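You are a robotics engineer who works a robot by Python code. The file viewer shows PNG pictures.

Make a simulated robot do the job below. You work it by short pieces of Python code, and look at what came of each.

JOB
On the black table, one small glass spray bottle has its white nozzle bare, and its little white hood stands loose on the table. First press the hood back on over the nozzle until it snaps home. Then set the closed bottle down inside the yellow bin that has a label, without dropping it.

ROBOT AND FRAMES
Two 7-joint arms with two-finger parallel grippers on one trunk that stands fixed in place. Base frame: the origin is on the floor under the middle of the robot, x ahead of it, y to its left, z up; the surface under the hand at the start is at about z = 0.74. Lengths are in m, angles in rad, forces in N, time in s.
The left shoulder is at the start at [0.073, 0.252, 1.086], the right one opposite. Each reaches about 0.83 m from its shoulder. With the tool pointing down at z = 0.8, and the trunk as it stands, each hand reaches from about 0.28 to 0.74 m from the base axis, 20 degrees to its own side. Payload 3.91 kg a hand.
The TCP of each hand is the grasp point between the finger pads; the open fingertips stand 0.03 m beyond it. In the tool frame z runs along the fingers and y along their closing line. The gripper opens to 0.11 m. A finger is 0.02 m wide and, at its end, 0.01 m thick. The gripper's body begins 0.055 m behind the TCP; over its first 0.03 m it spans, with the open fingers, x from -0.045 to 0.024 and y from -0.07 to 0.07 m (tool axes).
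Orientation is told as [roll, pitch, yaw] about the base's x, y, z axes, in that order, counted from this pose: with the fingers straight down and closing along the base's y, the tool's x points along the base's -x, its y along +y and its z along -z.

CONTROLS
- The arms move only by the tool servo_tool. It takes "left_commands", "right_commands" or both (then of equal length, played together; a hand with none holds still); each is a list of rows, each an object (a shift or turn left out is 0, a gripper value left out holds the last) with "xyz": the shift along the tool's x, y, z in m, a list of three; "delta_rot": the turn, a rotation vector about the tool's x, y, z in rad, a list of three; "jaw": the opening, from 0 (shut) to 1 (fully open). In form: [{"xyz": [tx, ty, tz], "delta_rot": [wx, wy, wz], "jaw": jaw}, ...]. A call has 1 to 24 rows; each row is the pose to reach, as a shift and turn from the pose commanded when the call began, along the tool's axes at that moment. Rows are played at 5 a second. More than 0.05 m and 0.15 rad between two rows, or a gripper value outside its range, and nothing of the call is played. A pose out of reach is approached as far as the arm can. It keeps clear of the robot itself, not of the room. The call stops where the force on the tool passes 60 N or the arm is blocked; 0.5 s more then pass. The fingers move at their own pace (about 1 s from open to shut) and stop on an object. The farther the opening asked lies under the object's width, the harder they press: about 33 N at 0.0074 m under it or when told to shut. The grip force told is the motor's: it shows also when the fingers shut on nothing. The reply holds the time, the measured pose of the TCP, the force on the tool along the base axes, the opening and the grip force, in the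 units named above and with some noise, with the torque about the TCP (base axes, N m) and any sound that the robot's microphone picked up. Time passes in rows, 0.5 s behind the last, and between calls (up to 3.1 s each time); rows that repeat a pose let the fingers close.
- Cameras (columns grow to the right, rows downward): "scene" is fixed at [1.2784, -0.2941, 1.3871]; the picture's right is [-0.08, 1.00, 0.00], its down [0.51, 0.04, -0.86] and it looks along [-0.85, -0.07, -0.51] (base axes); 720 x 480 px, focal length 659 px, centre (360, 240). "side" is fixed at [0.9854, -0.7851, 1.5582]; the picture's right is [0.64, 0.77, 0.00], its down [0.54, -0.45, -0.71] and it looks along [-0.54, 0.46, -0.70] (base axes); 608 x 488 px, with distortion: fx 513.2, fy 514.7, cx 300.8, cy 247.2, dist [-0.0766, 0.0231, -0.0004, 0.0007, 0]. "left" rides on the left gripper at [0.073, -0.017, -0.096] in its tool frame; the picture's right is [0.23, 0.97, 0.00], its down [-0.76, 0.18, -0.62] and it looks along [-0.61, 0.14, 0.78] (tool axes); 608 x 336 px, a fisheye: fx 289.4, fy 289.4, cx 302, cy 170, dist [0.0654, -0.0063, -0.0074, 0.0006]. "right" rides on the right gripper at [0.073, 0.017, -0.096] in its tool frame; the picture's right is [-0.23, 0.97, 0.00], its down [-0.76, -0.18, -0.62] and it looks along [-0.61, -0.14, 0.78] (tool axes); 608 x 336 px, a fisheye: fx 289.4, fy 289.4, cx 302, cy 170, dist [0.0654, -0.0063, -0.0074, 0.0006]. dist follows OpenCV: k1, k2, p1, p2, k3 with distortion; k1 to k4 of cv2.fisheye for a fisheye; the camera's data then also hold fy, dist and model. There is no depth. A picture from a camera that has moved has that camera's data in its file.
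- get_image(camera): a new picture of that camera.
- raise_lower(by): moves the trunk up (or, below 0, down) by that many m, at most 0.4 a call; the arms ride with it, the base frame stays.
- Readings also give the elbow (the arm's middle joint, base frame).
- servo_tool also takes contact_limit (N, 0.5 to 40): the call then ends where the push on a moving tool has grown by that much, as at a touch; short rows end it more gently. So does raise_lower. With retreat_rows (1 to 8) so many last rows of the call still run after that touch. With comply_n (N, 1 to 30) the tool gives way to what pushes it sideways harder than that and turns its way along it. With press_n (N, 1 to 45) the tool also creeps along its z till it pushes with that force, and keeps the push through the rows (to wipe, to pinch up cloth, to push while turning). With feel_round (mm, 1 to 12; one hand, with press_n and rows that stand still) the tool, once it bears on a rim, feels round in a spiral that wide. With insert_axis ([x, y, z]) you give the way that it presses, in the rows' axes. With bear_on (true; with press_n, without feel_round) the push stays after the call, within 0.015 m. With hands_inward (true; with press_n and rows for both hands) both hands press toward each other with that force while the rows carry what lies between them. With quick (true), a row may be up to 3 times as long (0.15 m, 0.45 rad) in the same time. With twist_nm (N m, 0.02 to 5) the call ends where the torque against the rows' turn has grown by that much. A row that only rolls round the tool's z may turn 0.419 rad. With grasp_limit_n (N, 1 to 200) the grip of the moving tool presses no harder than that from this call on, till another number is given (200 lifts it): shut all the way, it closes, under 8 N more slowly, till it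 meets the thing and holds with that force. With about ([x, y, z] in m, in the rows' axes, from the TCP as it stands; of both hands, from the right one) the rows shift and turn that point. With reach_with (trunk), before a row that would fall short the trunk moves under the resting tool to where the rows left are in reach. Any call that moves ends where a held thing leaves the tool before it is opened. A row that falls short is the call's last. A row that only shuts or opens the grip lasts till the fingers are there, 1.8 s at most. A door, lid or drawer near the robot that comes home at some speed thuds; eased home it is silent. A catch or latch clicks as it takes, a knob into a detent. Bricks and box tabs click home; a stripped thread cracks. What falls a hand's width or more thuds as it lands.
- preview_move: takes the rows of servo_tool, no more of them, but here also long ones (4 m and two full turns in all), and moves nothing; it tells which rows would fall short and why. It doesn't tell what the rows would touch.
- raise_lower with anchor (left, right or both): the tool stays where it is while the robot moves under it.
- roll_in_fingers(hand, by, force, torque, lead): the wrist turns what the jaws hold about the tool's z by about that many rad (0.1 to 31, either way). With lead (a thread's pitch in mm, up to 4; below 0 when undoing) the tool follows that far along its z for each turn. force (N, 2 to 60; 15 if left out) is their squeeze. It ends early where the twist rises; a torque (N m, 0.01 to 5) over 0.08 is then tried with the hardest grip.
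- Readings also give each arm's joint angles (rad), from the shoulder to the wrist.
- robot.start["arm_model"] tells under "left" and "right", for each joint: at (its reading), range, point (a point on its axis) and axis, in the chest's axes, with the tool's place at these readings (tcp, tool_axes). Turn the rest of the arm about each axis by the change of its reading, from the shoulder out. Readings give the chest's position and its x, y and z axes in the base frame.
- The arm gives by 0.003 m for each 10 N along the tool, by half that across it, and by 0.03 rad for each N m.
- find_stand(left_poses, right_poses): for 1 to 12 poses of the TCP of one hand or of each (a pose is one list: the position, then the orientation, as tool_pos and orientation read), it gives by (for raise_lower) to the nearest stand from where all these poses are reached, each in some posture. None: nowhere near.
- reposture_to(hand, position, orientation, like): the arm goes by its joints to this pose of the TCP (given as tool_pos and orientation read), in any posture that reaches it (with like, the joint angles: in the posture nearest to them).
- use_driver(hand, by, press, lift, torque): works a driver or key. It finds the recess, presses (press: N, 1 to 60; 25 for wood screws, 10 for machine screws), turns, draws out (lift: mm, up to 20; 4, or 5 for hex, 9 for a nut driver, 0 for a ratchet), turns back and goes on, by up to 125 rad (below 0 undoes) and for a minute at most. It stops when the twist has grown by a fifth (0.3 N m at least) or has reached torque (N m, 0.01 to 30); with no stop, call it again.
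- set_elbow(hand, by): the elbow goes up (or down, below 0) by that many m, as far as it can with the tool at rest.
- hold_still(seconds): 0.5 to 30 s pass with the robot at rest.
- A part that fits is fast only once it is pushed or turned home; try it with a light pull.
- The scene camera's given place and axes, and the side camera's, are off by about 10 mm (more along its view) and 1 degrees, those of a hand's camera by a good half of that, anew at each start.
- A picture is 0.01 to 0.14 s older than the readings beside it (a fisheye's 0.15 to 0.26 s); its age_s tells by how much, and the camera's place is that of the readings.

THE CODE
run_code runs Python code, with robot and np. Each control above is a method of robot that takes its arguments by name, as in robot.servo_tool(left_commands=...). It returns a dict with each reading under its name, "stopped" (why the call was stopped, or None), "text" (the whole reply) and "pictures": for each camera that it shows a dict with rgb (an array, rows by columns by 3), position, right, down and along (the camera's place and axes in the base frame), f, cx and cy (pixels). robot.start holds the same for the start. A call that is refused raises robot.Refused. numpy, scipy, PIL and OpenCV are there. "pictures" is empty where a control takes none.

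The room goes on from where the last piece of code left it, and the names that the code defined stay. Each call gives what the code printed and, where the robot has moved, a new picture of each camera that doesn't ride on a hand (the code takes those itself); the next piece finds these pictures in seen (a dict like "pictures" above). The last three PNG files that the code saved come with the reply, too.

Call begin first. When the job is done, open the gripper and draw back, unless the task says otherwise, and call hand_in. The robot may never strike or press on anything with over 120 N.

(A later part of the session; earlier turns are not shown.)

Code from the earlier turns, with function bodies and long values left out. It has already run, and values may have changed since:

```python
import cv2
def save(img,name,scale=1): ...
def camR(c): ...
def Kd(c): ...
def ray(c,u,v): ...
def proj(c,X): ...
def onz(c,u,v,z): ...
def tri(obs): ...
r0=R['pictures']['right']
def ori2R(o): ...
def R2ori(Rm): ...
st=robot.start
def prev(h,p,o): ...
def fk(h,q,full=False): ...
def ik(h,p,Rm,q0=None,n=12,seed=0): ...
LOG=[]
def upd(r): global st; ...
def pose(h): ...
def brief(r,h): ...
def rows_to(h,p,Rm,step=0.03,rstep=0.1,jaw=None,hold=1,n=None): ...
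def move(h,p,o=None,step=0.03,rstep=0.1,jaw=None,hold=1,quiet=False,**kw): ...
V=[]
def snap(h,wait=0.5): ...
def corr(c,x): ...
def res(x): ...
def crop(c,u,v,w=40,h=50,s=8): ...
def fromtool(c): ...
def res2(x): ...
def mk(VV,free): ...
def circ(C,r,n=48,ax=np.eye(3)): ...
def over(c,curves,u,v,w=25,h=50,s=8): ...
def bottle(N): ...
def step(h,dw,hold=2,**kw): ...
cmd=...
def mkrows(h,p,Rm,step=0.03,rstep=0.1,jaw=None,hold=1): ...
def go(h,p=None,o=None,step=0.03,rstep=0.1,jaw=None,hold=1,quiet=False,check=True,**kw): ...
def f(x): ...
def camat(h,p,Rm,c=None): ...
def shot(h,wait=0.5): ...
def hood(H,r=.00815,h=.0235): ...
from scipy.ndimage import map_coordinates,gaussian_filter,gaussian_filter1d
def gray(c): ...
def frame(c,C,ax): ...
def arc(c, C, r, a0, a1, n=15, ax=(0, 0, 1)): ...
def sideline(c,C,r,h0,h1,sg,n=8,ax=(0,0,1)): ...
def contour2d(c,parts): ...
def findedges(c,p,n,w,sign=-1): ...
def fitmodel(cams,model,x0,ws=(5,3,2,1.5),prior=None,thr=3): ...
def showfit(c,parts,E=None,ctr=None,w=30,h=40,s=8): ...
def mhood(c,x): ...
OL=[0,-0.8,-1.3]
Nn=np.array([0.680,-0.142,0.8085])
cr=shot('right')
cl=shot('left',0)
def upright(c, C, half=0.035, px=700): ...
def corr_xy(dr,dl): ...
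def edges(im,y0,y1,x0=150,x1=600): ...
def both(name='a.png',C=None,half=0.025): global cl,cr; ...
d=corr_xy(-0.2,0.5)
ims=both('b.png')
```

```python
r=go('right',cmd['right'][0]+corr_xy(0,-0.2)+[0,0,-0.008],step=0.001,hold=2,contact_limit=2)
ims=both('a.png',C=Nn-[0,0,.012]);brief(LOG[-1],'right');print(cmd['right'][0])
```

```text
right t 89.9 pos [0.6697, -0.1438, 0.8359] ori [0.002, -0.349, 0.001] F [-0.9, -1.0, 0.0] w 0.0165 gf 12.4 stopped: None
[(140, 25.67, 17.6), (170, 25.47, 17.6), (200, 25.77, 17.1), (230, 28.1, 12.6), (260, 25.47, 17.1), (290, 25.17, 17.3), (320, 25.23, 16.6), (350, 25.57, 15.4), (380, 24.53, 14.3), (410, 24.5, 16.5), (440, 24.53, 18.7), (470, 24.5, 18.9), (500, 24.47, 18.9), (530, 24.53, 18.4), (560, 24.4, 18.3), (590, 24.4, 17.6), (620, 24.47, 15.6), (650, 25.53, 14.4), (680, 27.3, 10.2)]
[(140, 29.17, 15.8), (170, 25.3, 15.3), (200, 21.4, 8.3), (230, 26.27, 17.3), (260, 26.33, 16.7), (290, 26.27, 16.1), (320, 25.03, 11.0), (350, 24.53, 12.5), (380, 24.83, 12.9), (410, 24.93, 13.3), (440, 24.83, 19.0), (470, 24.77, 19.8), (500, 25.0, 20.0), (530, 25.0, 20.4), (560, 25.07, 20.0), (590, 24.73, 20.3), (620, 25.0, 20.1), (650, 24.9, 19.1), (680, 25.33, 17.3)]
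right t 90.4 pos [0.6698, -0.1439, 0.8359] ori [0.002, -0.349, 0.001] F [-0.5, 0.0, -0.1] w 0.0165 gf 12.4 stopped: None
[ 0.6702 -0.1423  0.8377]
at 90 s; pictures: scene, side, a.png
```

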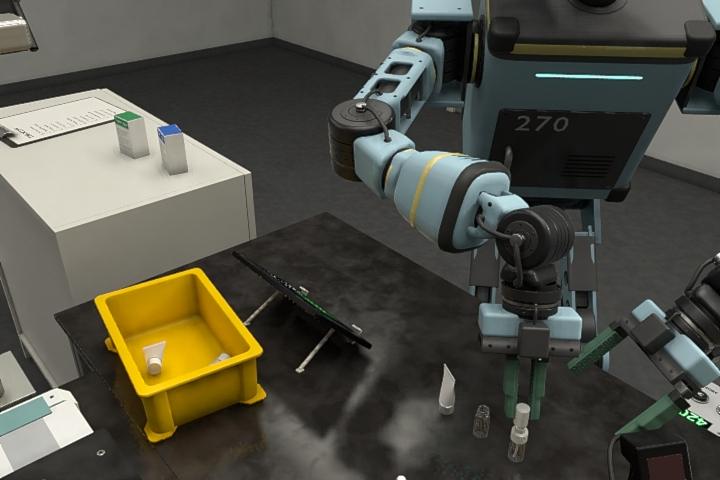

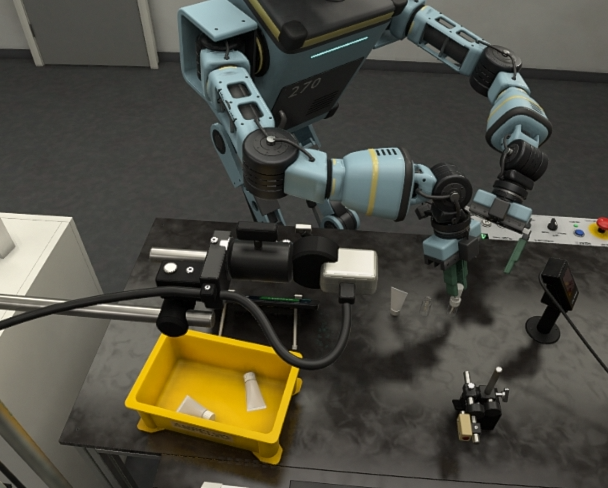

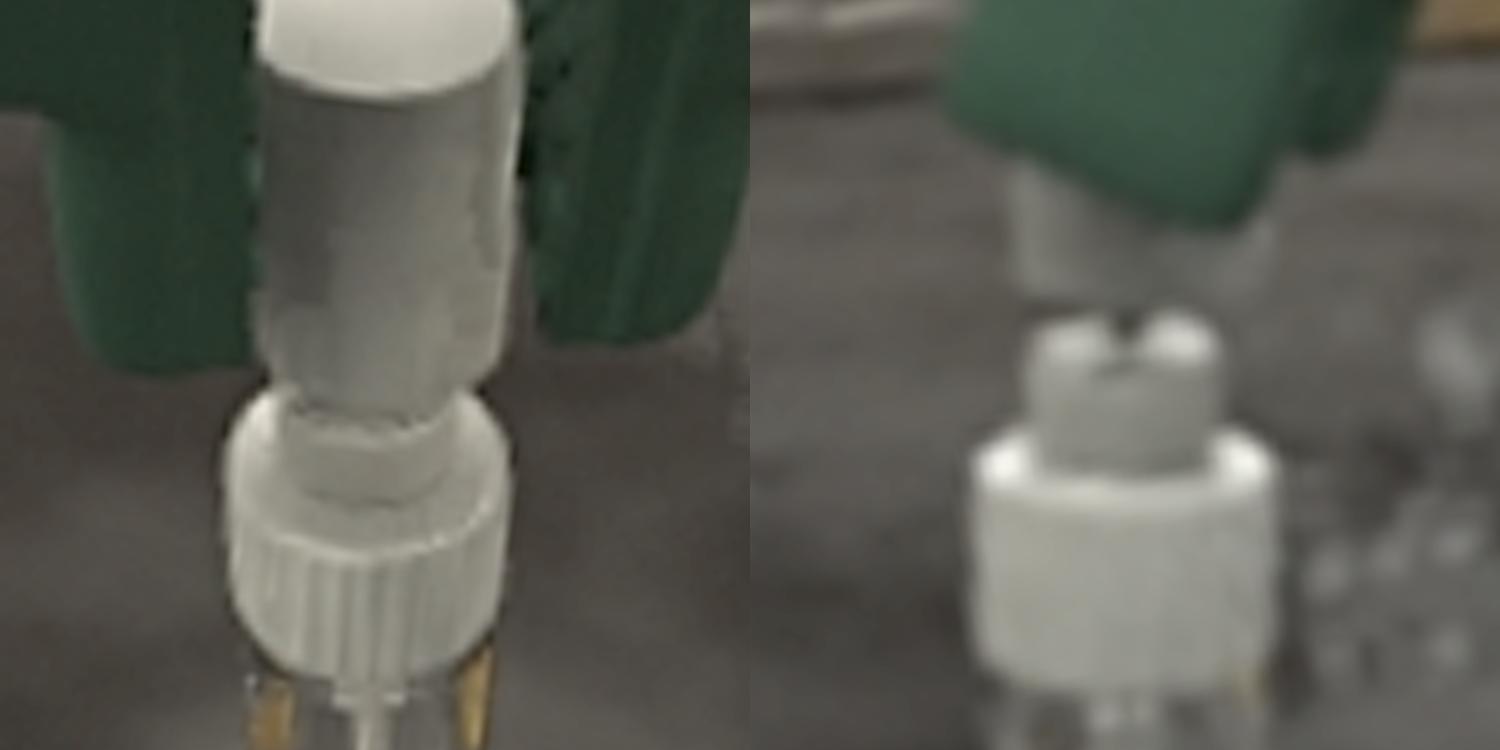

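```python
r=go('right',cmd['right'][0]+corr_xy(-0.5,-0.8)+[0,0,-0.0005],hold=2)
ims=both('a.png',C=Nn-[0,0,.012]);brief(LOG[-1],'right');print(cmd['right'][0])
```

```text
right t 91.2 pos [0.6705, -0.1421, 0.8367] ori [0.002, -0.349, 0.001] F [0.8, 0.5, -0.7] w 0.0165 gf 12.3 stopped: None
[(140, 25.17, 17.4), (170, 24.97, 17.5), (200, 25.23, 17.0), (230, 27.53, 12.5), (260, 24.97, 17.0), (290, 24.63, 17.1), (320, 24.73, 16.5), (350, 24.83, 15.7), (380, 24.97, 14.2), (410, 25.03, 17.0), (440, 25.07, 18.8), (470, 24.93, 18.9), (500, 24.97, 18.5), (530, 25.07, 18.8), (560, 25.03, 18.5), (590, 25.13, 17.7), (620, 25.1, 15.8), (650, 25.23, 12.2), (680, 22.03, 10.3)]
[(140, 26.0, 12.9), (170, 28.8, 14.3), (200, 23.37, 14.5), (230, 21.47, 10.7), (260, 24.67, 17.1), (290, 24.7, 17.3), (320, 25.0, 12.3), (350, 24.93, 13.3), (380, 24.87, 12.8), (410, 24.77, 15.1), (440, 24.8, 19.1), (470, 24.77, 19.8), (500, 25.03, 19.9), (530, 25.0, 20.4), (560, 25.1, 20.1), (590, 24.77, 20.2), (620, 25.0, 20.0), (650, 24.9, 19.1), (680, 25.7, 16.6)]
right t 91.7 pos [0.6705, -0.1421, 0.8366] ori [0.002, -0.349, 0.001] F [0.7, 0.3, -0.6] w 0.0165 gf 12.5 stopped: None
[ 0.6709 -0.1419  0.8372]
at 92 s; pictures: scene, side, a.png
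```

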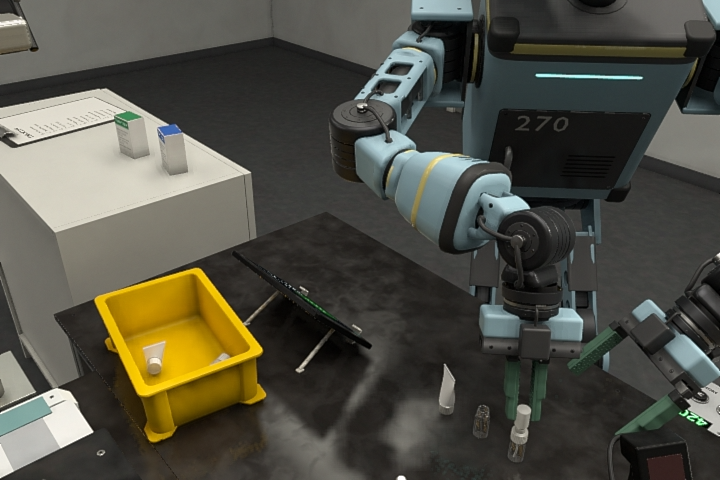

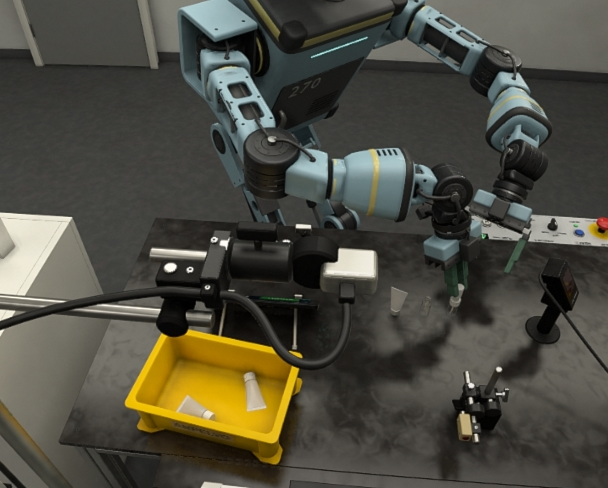

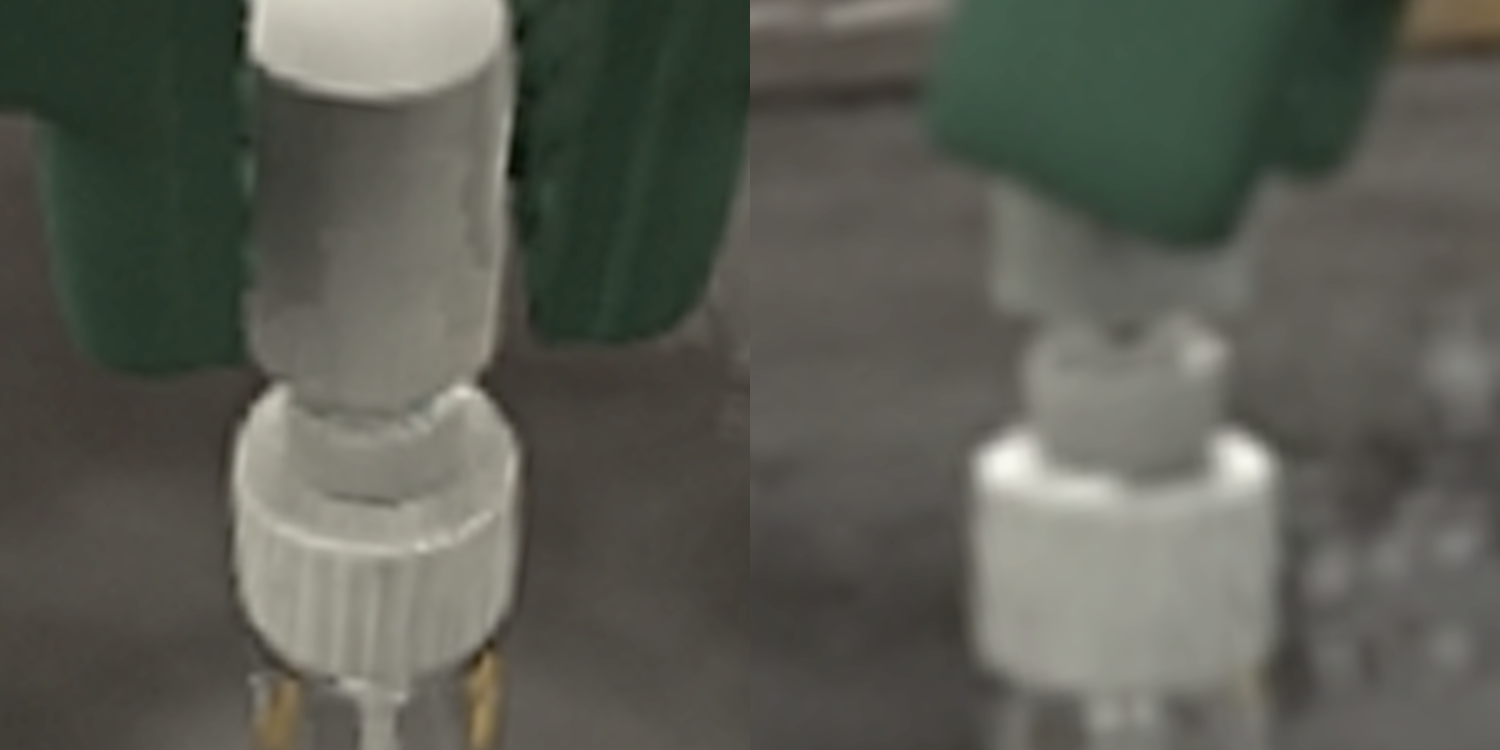

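```python
r=go('right',cmd['right'][0]+corr_xy(0.1,0.1)+[0,0,-0.011],step=0.001,hold=2,contact_limit=3)
ims=both('a.png',C=Nn-[0,0,.012]);brief(LOG[-1],'right');print(cmd['right'][0])
```

```text
right t 94.7 pos [0.6695, -0.1417, 0.8256] ori [0.002, -0.349, 0.001] F [0.0, 0.6, -0.9] w 0.0165 gf 12.6 stopped: None
[(140, 25.27, 16.1), (170, 25.43, 16.7), (200, 26.1, 15.7), (230, 25.23, 17.3), (260, 25.43, 16.5), (290, 25.07, 16.8), (320, 25.1, 16.7), (350, 25.33, 16.4), (380, 25.0, 16.4), (410, 25.17, 16.9), (440, 25.6, 18.0), (470, 25.93, 18.1), (500, 25.33, 18.9), (530, 25.43, 18.3), (560, 25.6, 18.5), (590, 25.63, 18.2), (620, 25.4, 16.8), (650, 25.4, 14.0), (680, 25.53, 15.7)]
[(140, 24.83, 24.1), (170, 29.87, 10.9), (200, 26.17, 17.1), (230, 28.57, 11.1), (260, 24.1, 19.7), (290, 26.13, 13.1), (320, 27.63, 16.6), (350, 23.5, 15.1), (380, 23.0, 13.6), (410, 24.47, 17.5), (440, 24.57, 19.5), (470, 24.7, 19.8), (500, 24.67, 20.4), (530, 24.77, 20.1), (560, 24.97, 19.9), (590, 24.67, 20.3), (620, 24.93, 20.0), (650, 24.87, 19.1), (680, 25.23, 17.3)]
right t 95.2 pos [0.6695, -0.1416, 0.8257] ori [0.002, -0.349, 0.001] F [0.5, 0.3, 0.3] w 0.0165 gf 12.5 stopped: None
[ 0.6708 -0.142   0.8262]
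at 95 s; pictures: scene, side, a.png
```

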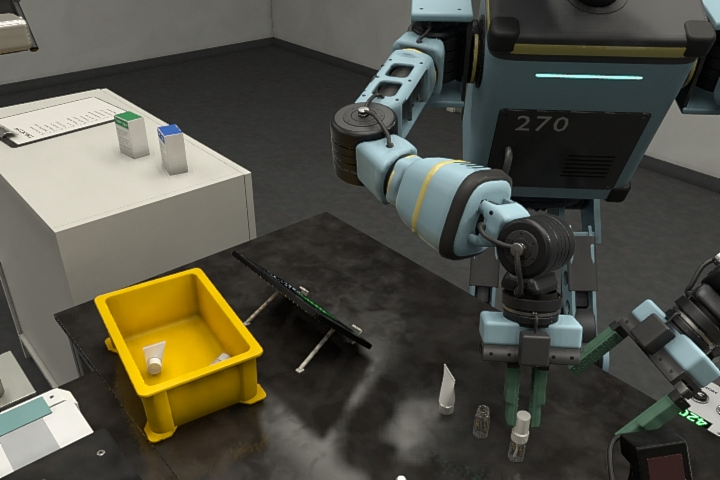

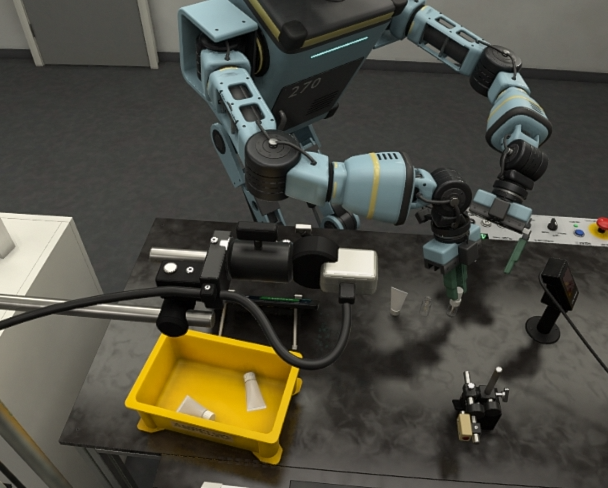

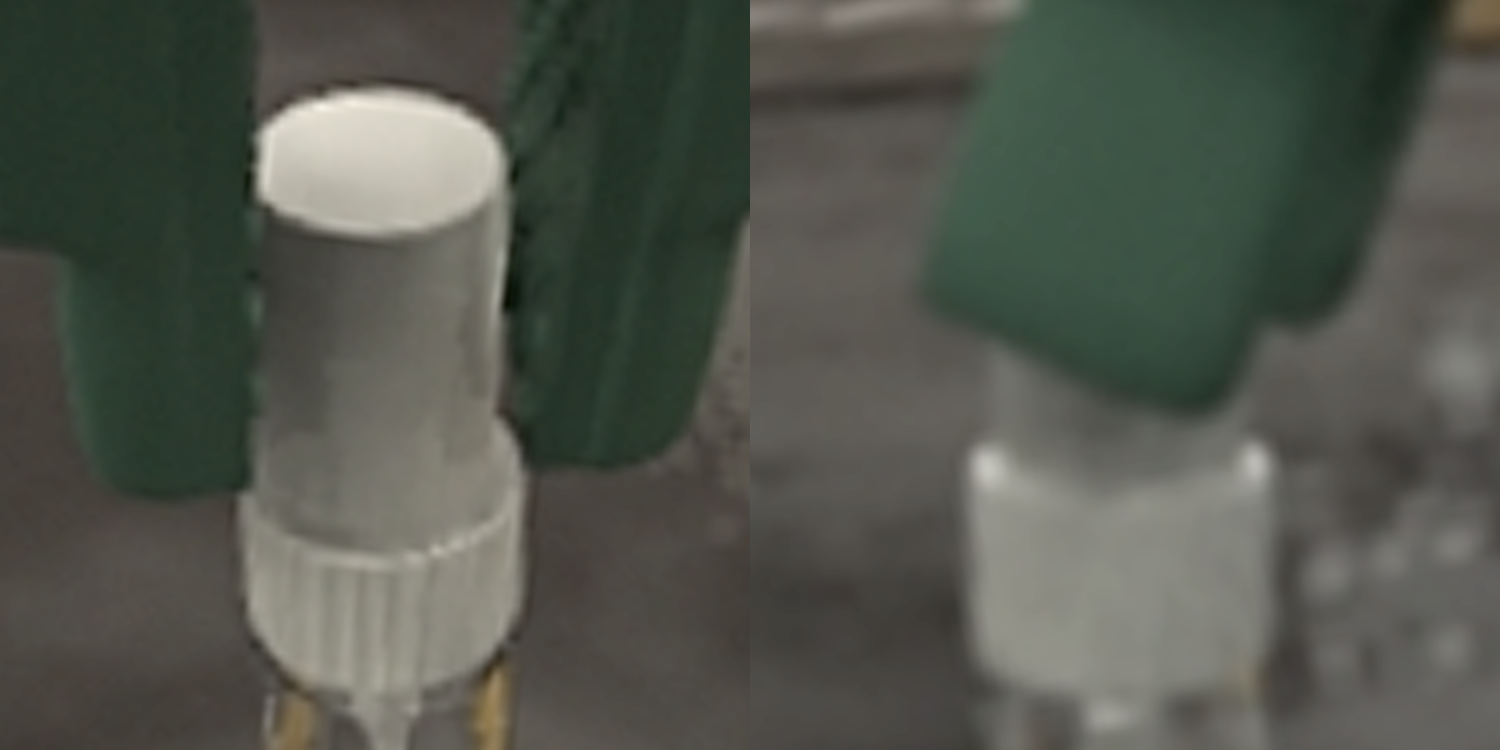

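```python
def extra(r):
    return [l for l in r['text'].split('\n') if not l.startswith(('t:','left','right','trunk','chest'))]
print(extra(LOG[-2]))
for i in range(8):
    r=go('right',cmd['right'][0]+[0,0,-0.001],step=0.0005,hold=3,quiet=True)
    print(i,cmd['right'][0],r['right_tool_pos'],r['right_ft_force'],r['right_wrist_torque'],r['right_grip_width'],extra(r))
    if r['right_ft_force'][2]>9 or extra(r): break
ims=both('a.png',C=Nn-[0,0,.012]);brief(LOG[-1],'right')
```

```text
[]
0 [ 0.6708 -0.142   0.8252] [0.6705, -0.1412, 0.8263] [0.2, 0.0, 0.7] [0.01, -0.05, 0.03] 0.0165 ['heard: snap']
[(140, 25.2, 15.7), (170, 25.5, 16.6), (200, 25.47, 16.7), (230, 27.1, 13.7), (260, 25.13, 17.2), (290, 25.87, 15.2), (320, 25.07, 16.5), (350, 25.37, 16.3), (380, 25.2, 16.3), (410, 25.17, 15.7), (440, 25.17, 17.1), (470, 25.73, 17.6), (500, 24.87, 18.9), (530, 24.83, 18.5), (560, 24.9, 18.6), (590, 25.03, 18.1), (620, 24.87, 17.3), (650, 24.87, 14.8), (680, 26.0, 13.6)]
[(140, 25.07, 21.6), (170, 29.1, 14.5), (200, 27.6, 14.8), (230, 29.57, 9.5), (260, 25.6, 16.7), (290, 25.07, 17.1), (320, 27.9, 16.6), (350, 23.63, 15.1), (380, 23.33, 13.7), (410, 22.43, 11.8), (440, 24.8, 19.3), (470, 24.73, 19.6), (500, 24.5, 19.9), (530, 24.5, 19.3), (560, 24.77, 19.4), (590, 24.4, 19.5), (620, 24.6, 19.2), (650, 24.57, 18.2), (680, 24.93, 16.7)]
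right t 96.8 pos [0.6705, -0.1412, 0.8263] ori [0.002, -0.349, 0.001] F [0.2, 0.1, 1.5] w 0.0165 gf 12.7 stopped: None
at 97 s; pictures: scene, side, a.png
```

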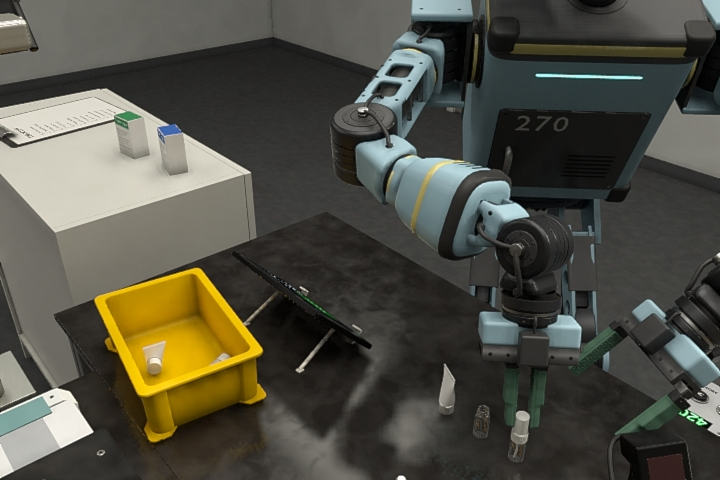

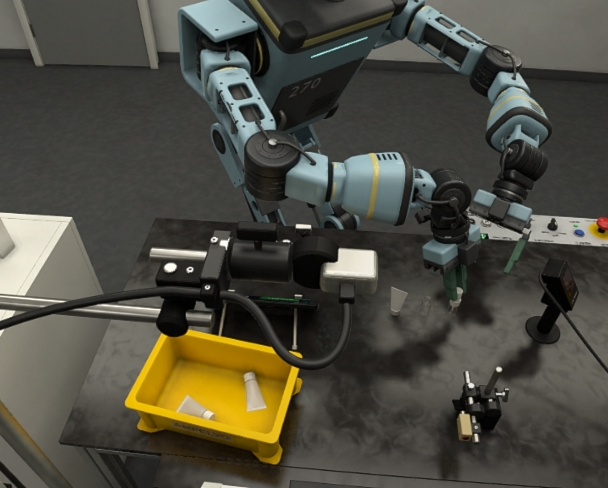

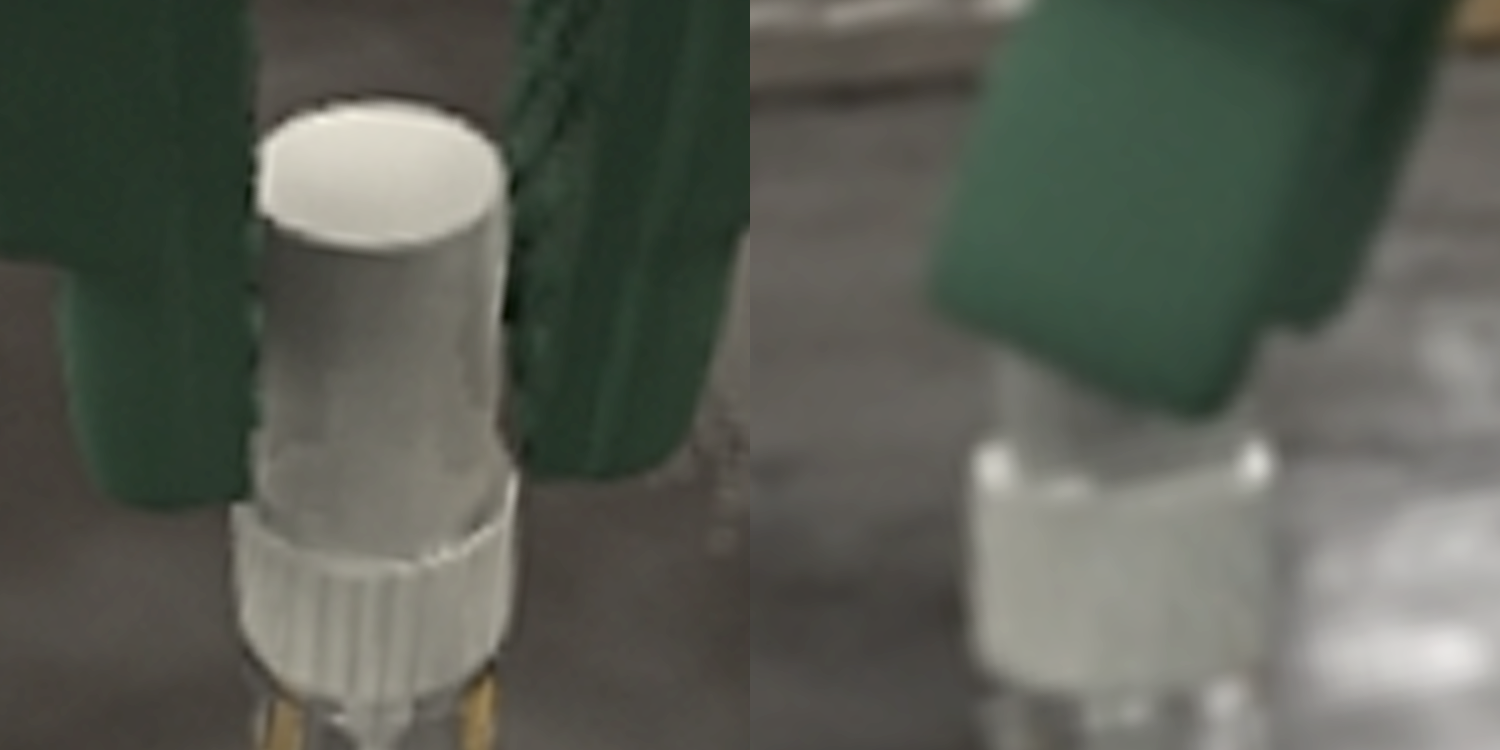

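```python
for i in range(4):
    r=go('right',cmd['right'][0]+[0,0,-0.0007],step=0.0005,hold=3,quiet=True)
    print(i,cmd['right'][0],r['right_tool_pos'],r['right_ft_force'],r['right_wrist_torque'],r['right_grip_width'],extra(r))
    if r['right_ft_force'][2]>6: break
cA=shot('left');rA=shot('right',0)
r=go('right',[*cmd['right'][0][:2],0.830],step=0.001,hold=2);print(extra(r))
cB=shot('left');rB=shot('right',0)
Cb=Nn-[0,0,.03]
save(np.vstack([np.hstack([upright(c,Cb,.05,600)[0] for c in (rA,cA)]),np.hstack([upright(c,Cb,.05,600)[0] for c in (rB,cB)])]),'a.png')
```

```text
0 [ 0.6708 -0.142   0.8245] [0.6722, -0.1432, 0.8253] [0.8, 0.2, 2.6] [-0.02, -0.02, -0.01] 0.0165 []
1 [ 0.6708 -0.142   0.8238] [0.6722, -0.1432, 0.8253] [-0.2, -0.5, 2.9] [-0.01, 0.0, 0.04] 0.0165 []
2 [ 0.6708 -0.142   0.8231] [0.6711, -0.1409, 0.8256] [0.2, -0.2, 6.2] [0.0, -0.08, 0.01] 0.0165 []
right t 102.5 pos [0.6702, -0.1411, 0.8299] ori [0.001, -0.35, 0.002] F [0.2, -0.7, -0.1] w 0.0165 gf 12.4 stopped: None
[]
at 103 s; pictures: scene, side, a.png
```

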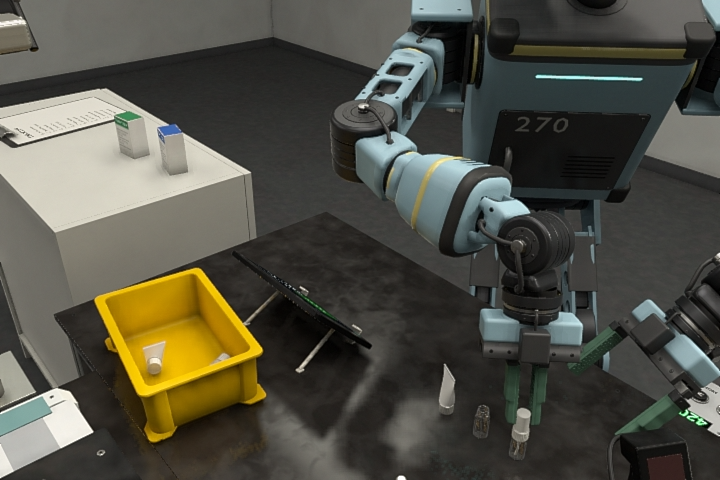

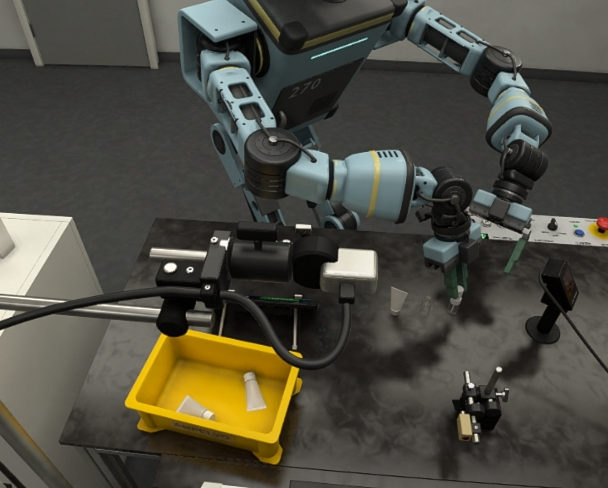

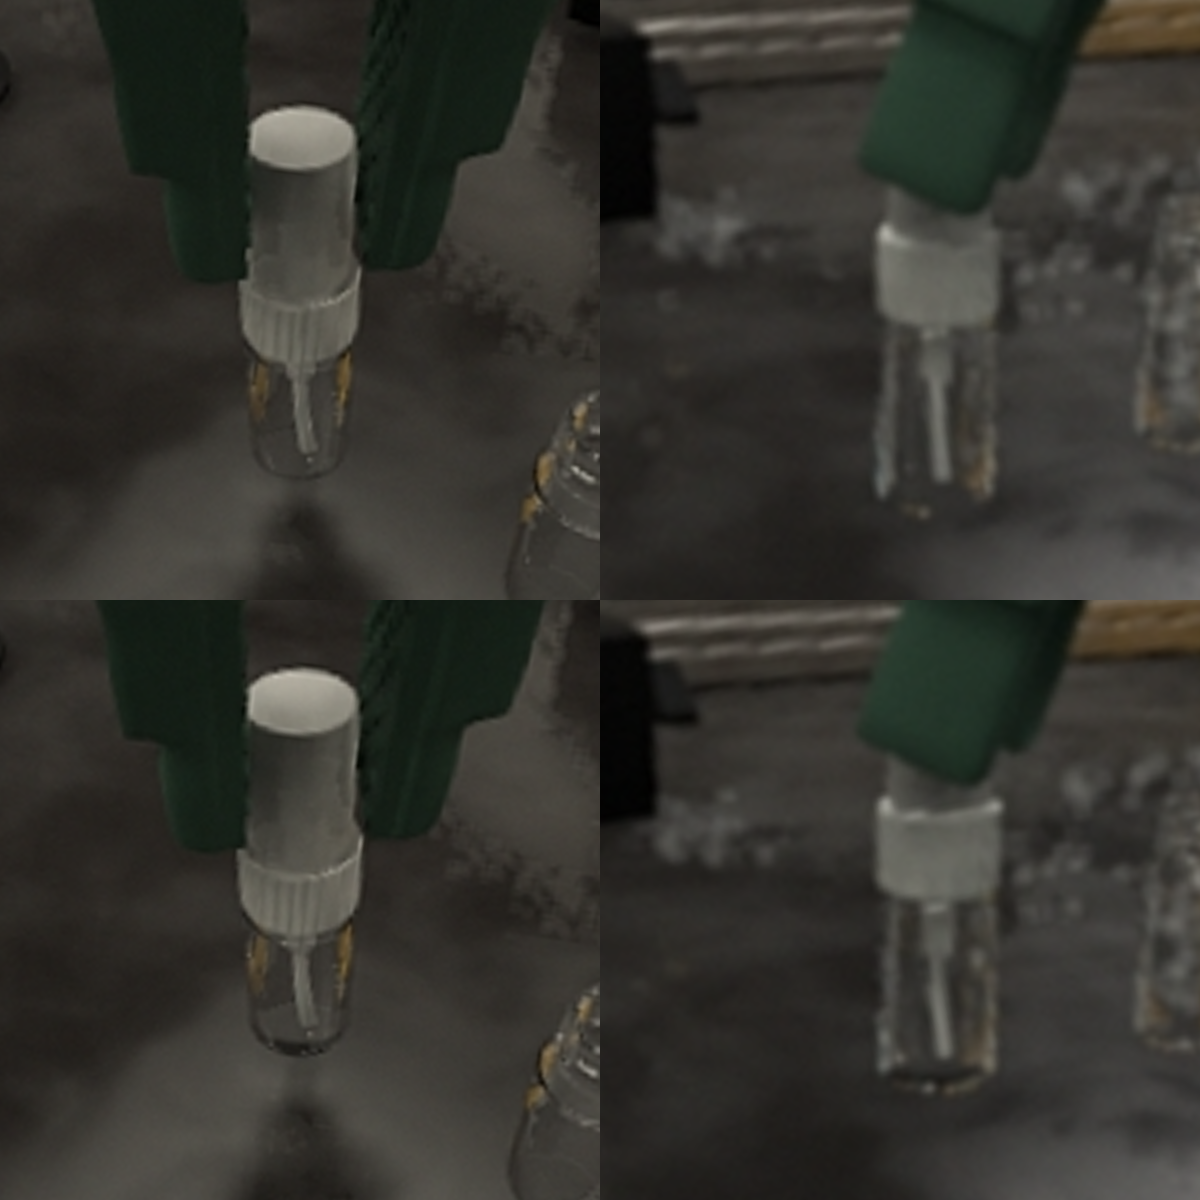

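```python
r=go('right',[*cmd['right'][0][:2],0.8252],step=0.001,hold=2);print(extra(r))
r=go('right',jaw=0.2,hold=2)
r=go('right',jaw=0.36,hold=2);print(extra(r))
go('right',cmd['right'][0]+[0,0,0.035],step=0.007)
cB=shot('left');rB=shot('right',0)
save(np.hstack([upright(c,Cb,.05,700)[0] for c in (rB,cB)]),'a.png')
```

```text
right t 104.5 pos [0.6714, -0.1419, 0.8253] ori [0.001, -0.35, 0.002] F [0.3, 0.4, 0.1] w 0.0165 gf 12.5 stopped: None
[]
right t 105.5 pos [0.6714, -0.1419, 0.8253] ori [0.001, -0.35, 0.002] F [-0.1, 0.0, 0.8] w 0.0223 gf 0.2 stopped: None
right t 106.5 pos [0.6714, -0.1419, 0.8253] ori [0.001, -0.35, 0.002] F [-0.1, 0.2, 0.1] w 0.0391 gf 0.0 stopped: None
[]
right t 107.9 pos [0.6711, -0.1407, 0.8615] ori [0.001, -0.35, 0.002] F [-0.1, -0.3, -0.4] w 0.0391 gf 0.0 stopped: None
at 108 s; pictures: scene, side, a.png
```

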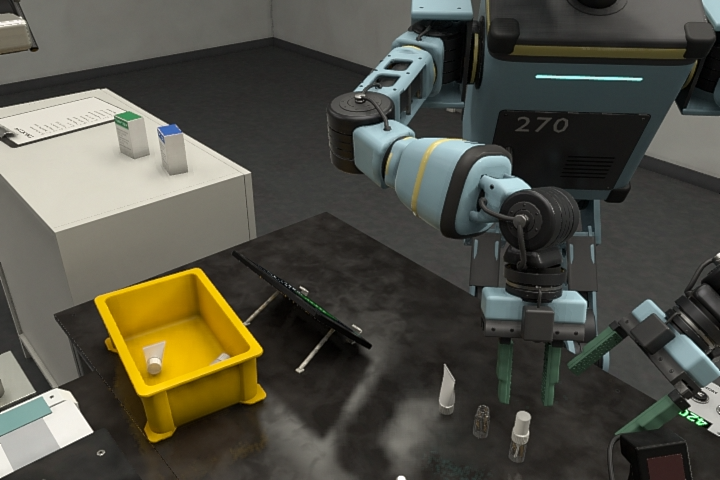

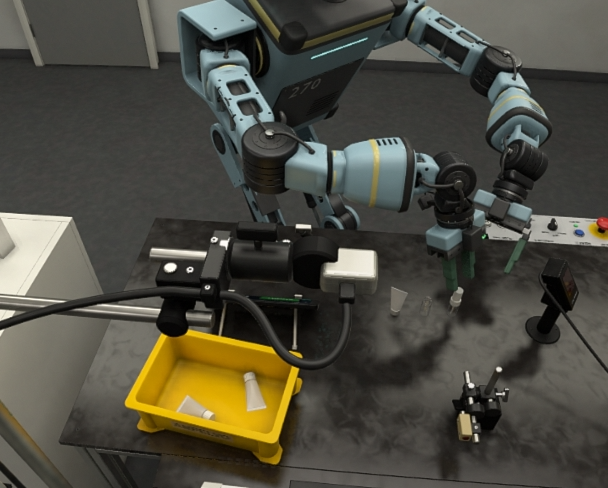

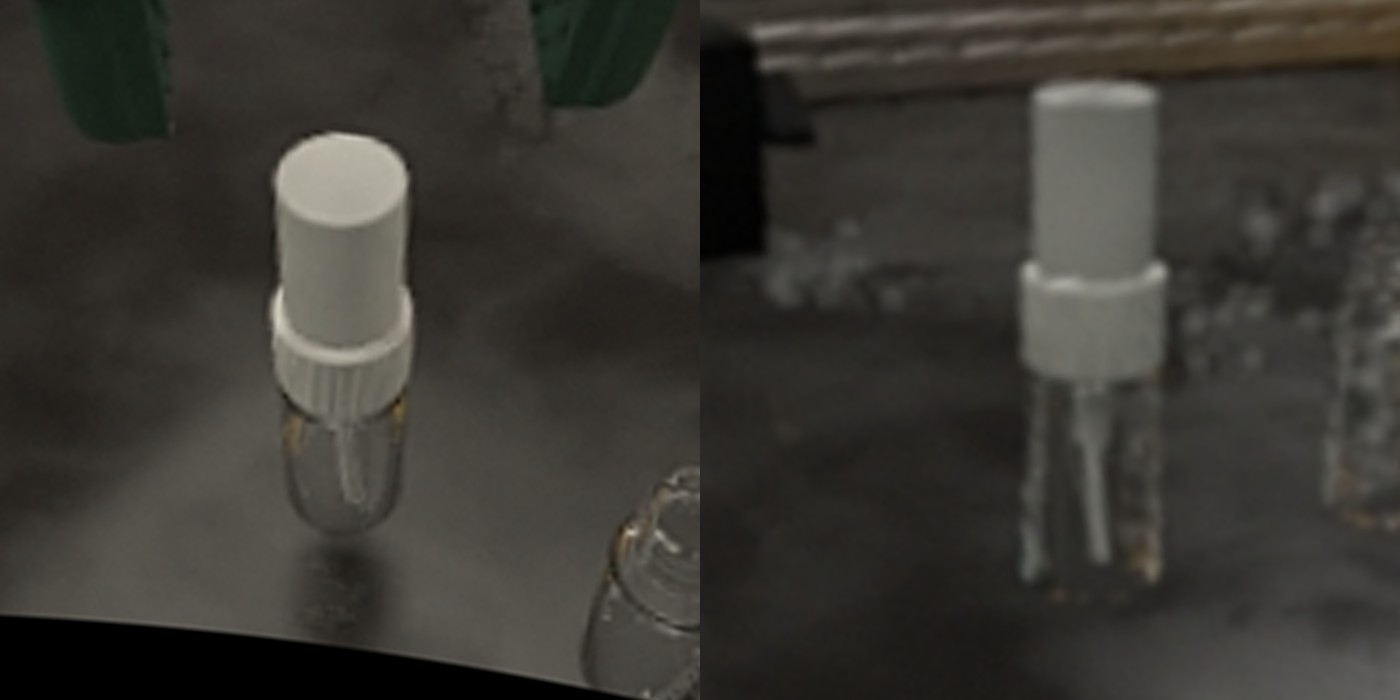

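```python
go('left',[0.62,0.03,0.90],OL,step=0.02)
go('left',[0.50,0.17,1.02],OL)
O2=[0,-.15,0]
go('right',[0.64,-0.16,0.95],O2)
O3=[0,-.15,-0.7]
go('right',[0.56,-0.46,0.96],O3,jaw=1.0);print(st['right_joint angles'],st['right_elbow'])
b1=shot('right')
go('right',[0.53,-0.56,0.94],O3);print(st['right_joint angles'],st['right_elbow'])
b2=shot('right')
save(np.vstack([b1['rgb'],b2['rgb']]),'a.png',2)
```

```text
left t 109.9 pos [0.6192, 0.0304, 0.8999] ori [0.0, -0.804, -1.299] F [-0.2, 0.4, -0.4] w 0.11 gf 0.1 stopped: None
left t 112.0 pos [0.5, 0.1698, 1.0201] ori [0.0, -0.804, -1.299] F [-0.5, 0.8, 0.3] w 0.11 gf 0.1 stopped: None
right t 113.1 pos [0.6423, -0.159, 0.9507] ori [-0.001, -0.153, 0.004] F [0.1, 0.4, 0.1] w 0.0391 gf 0.0 stopped: None
right t 116.0 pos [0.5631, -0.4597, 0.9589] ori [-0.001, -0.148, -0.701] F [0.1, -0.4, -0.6] w 0.1096 gf 0.1 stopped: None
[2.129, 1.096, -1.447, 1.506, 1.442, -1.655, 1.096] [0.2486, -0.5349, 1.0998]
right t 117.8 pos [0.5297, -0.5589, 0.9378] ori [-0.001, -0.148, -0.701] F [0.1, -0.4, -0.8] w 0.1096 gf 0.1 stopped: None
[2.059, 1.264, -1.417, 1.426, 1.431, -1.585, 0.855] [0.2018, -0.558, 1.0929]
at 118 s; pictures: scene, side, a.png
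```

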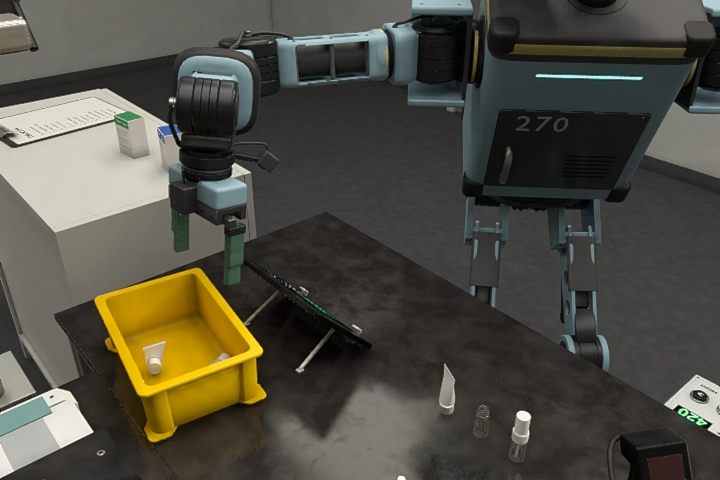

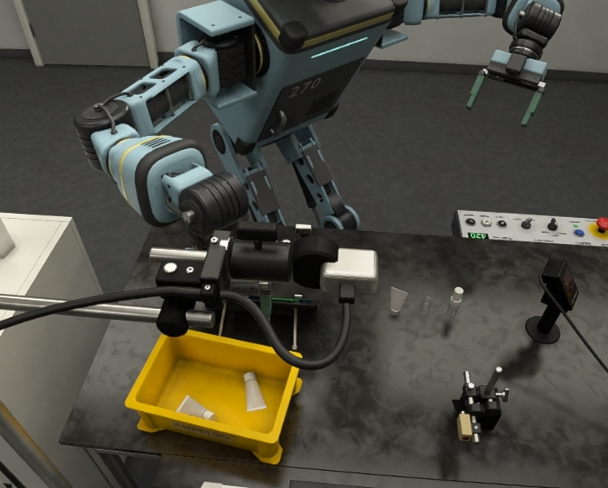

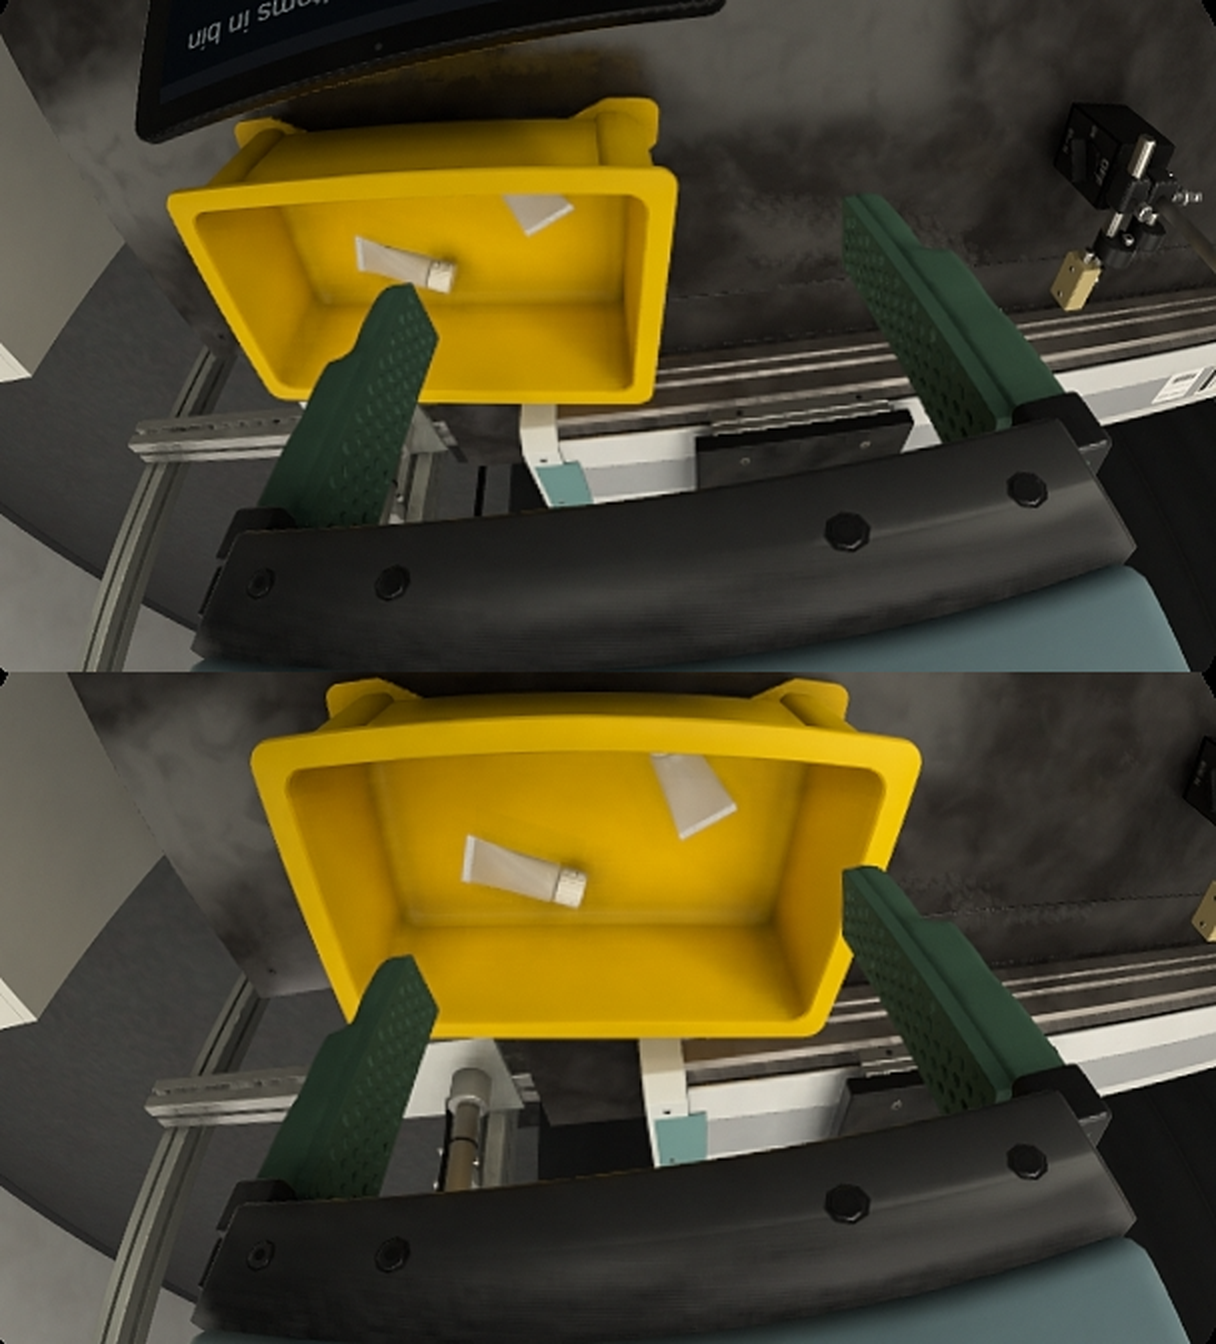

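```python
go('right',[0.57,-0.61,0.93],[0,0,-0.7]);print(st['right_joint angles'],st['right_elbow'])
b3=shot('right')
def T2(a,b): return tri([(b1,a[0]/2-.5,a[1]/2-.5),(b2,b[0]/2-.5,(b[1]-672)/2-.5)])
for n,a,b in [('rim near right(outer)',(168,194),(250,748)),('rim near left',(678,170),(920,742)),('rim far left',(654,402),(820,1036)),
 ('tube1 a',(359,236),(468,835)),('tube1 b',(355,268),(461,881)),('tube1 cap',(455,278),(584,890)),('tube2 a',(528,235),(683,839)),('tube2 b',(574,208),(737,808)),('floor far r',(320,305),(407,922)),('floor far l',(622,304),(775,922))]:
    print(n,T2(a,b))
print('tablet top',tri([(b1,140/2,138/2),(V[0] if 0 else r0,192,117)]),onz(b1,70,69,.845),onz(b1,362,6,.845))
def ortho(c,z,x0,x1,y0,y1,res=0.0005):
    xs=np.arange(x1,x0,-res);ys=np.arange(y1,y0,-res);Y,X=np.meshgrid(ys,xs)
    q=proj(c,np.stack([X.ravel(),Y.ravel(),np.full(X.size,z)],1)).astype(np.float32).reshape(*X.shape,2)
    im=cv2.remap(c['rgb'],q[...,0],q[...,1],cv2.INTER_CUBIC).copy()
    for x in np.arange(np.ceil(x0/.05)*.05,x1,.05):
        k=int((x1-x)/res);im[k,:]=(0,0,255);cv2.putText(im,'%.2f'%x,(2,k-2),0,.5,(255,255,255))
    for y in np.arange(np.ceil(y0/.05)*.05,y1,.05):
        k=int((y1-y)/res)
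        if k<im.shape[1]: im[:,k]=(0,0,255);cv2.putText(im,'%.2f'%y,(k+2,14),0,.5,(255,255,255))
    return im
save(b3['rgb'],'a.png',2)
save(np.hstack([ortho(b2,.748,.401,.751,-.781,-.431),ortho(b3,.748,.401,.751,-.781,-.431)]),'b.png')
```

```text
right t 119.5 pos [0.5693, -0.6097, 0.9278] ori [0.002, 0.003, -0.701] F [0.7, -0.3, -0.3] w 0.1096 gf 0.1 stopped: None
[2.077, 0.998, -1.408, 0.791, 1.463, -1.667, 0.487] [0.2769, -0.5163, 1.0927]
rim near right(outer) (array([ 0.4032, -0.6268,  0.8134]), [0.0012, 0.0012])
rim near left (array([ 0.6062, -0.4714,  0.8266]), [0.0009, 0.0009])
rim far left (array([ 0.7031, -0.6011,  0.8297]), [0.0018, 0.0018])
tube1 a (array([ 0.5082, -0.6533,  0.7488]), [0.0012, 0.0012])
tube1 b (array([ 0.5166, -0.6761,  0.7554]), [0.0029, 0.0029])
tube1 cap (array([ 0.5753, -0.6404,  0.7602]), [0.0016, 0.0016])
tube2 a (array([ 0.5964, -0.5833,  0.7613]), [0.0021, 0.0021])
tube2 b (array([ 0.6101, -0.5548,  0.7544]), [0.0017, 0.0017])
floor far r (array([ 0.5041, -0.7178,  0.76  ]), [0.0009, 0.0009])
floor far l (array([ 0.671, -0.588,  0.771]), [0.0008, 0.0008])
tablet top (array([ 0.4105, -0.5485,  0.8702]), [0.0001, 0.0001]) [ 0.3976 -0.5716  0.845 ] [ 0.5676 -0.4072  0.845 ]
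at 120 s; pictures: scene, side, a.png, b.png
```

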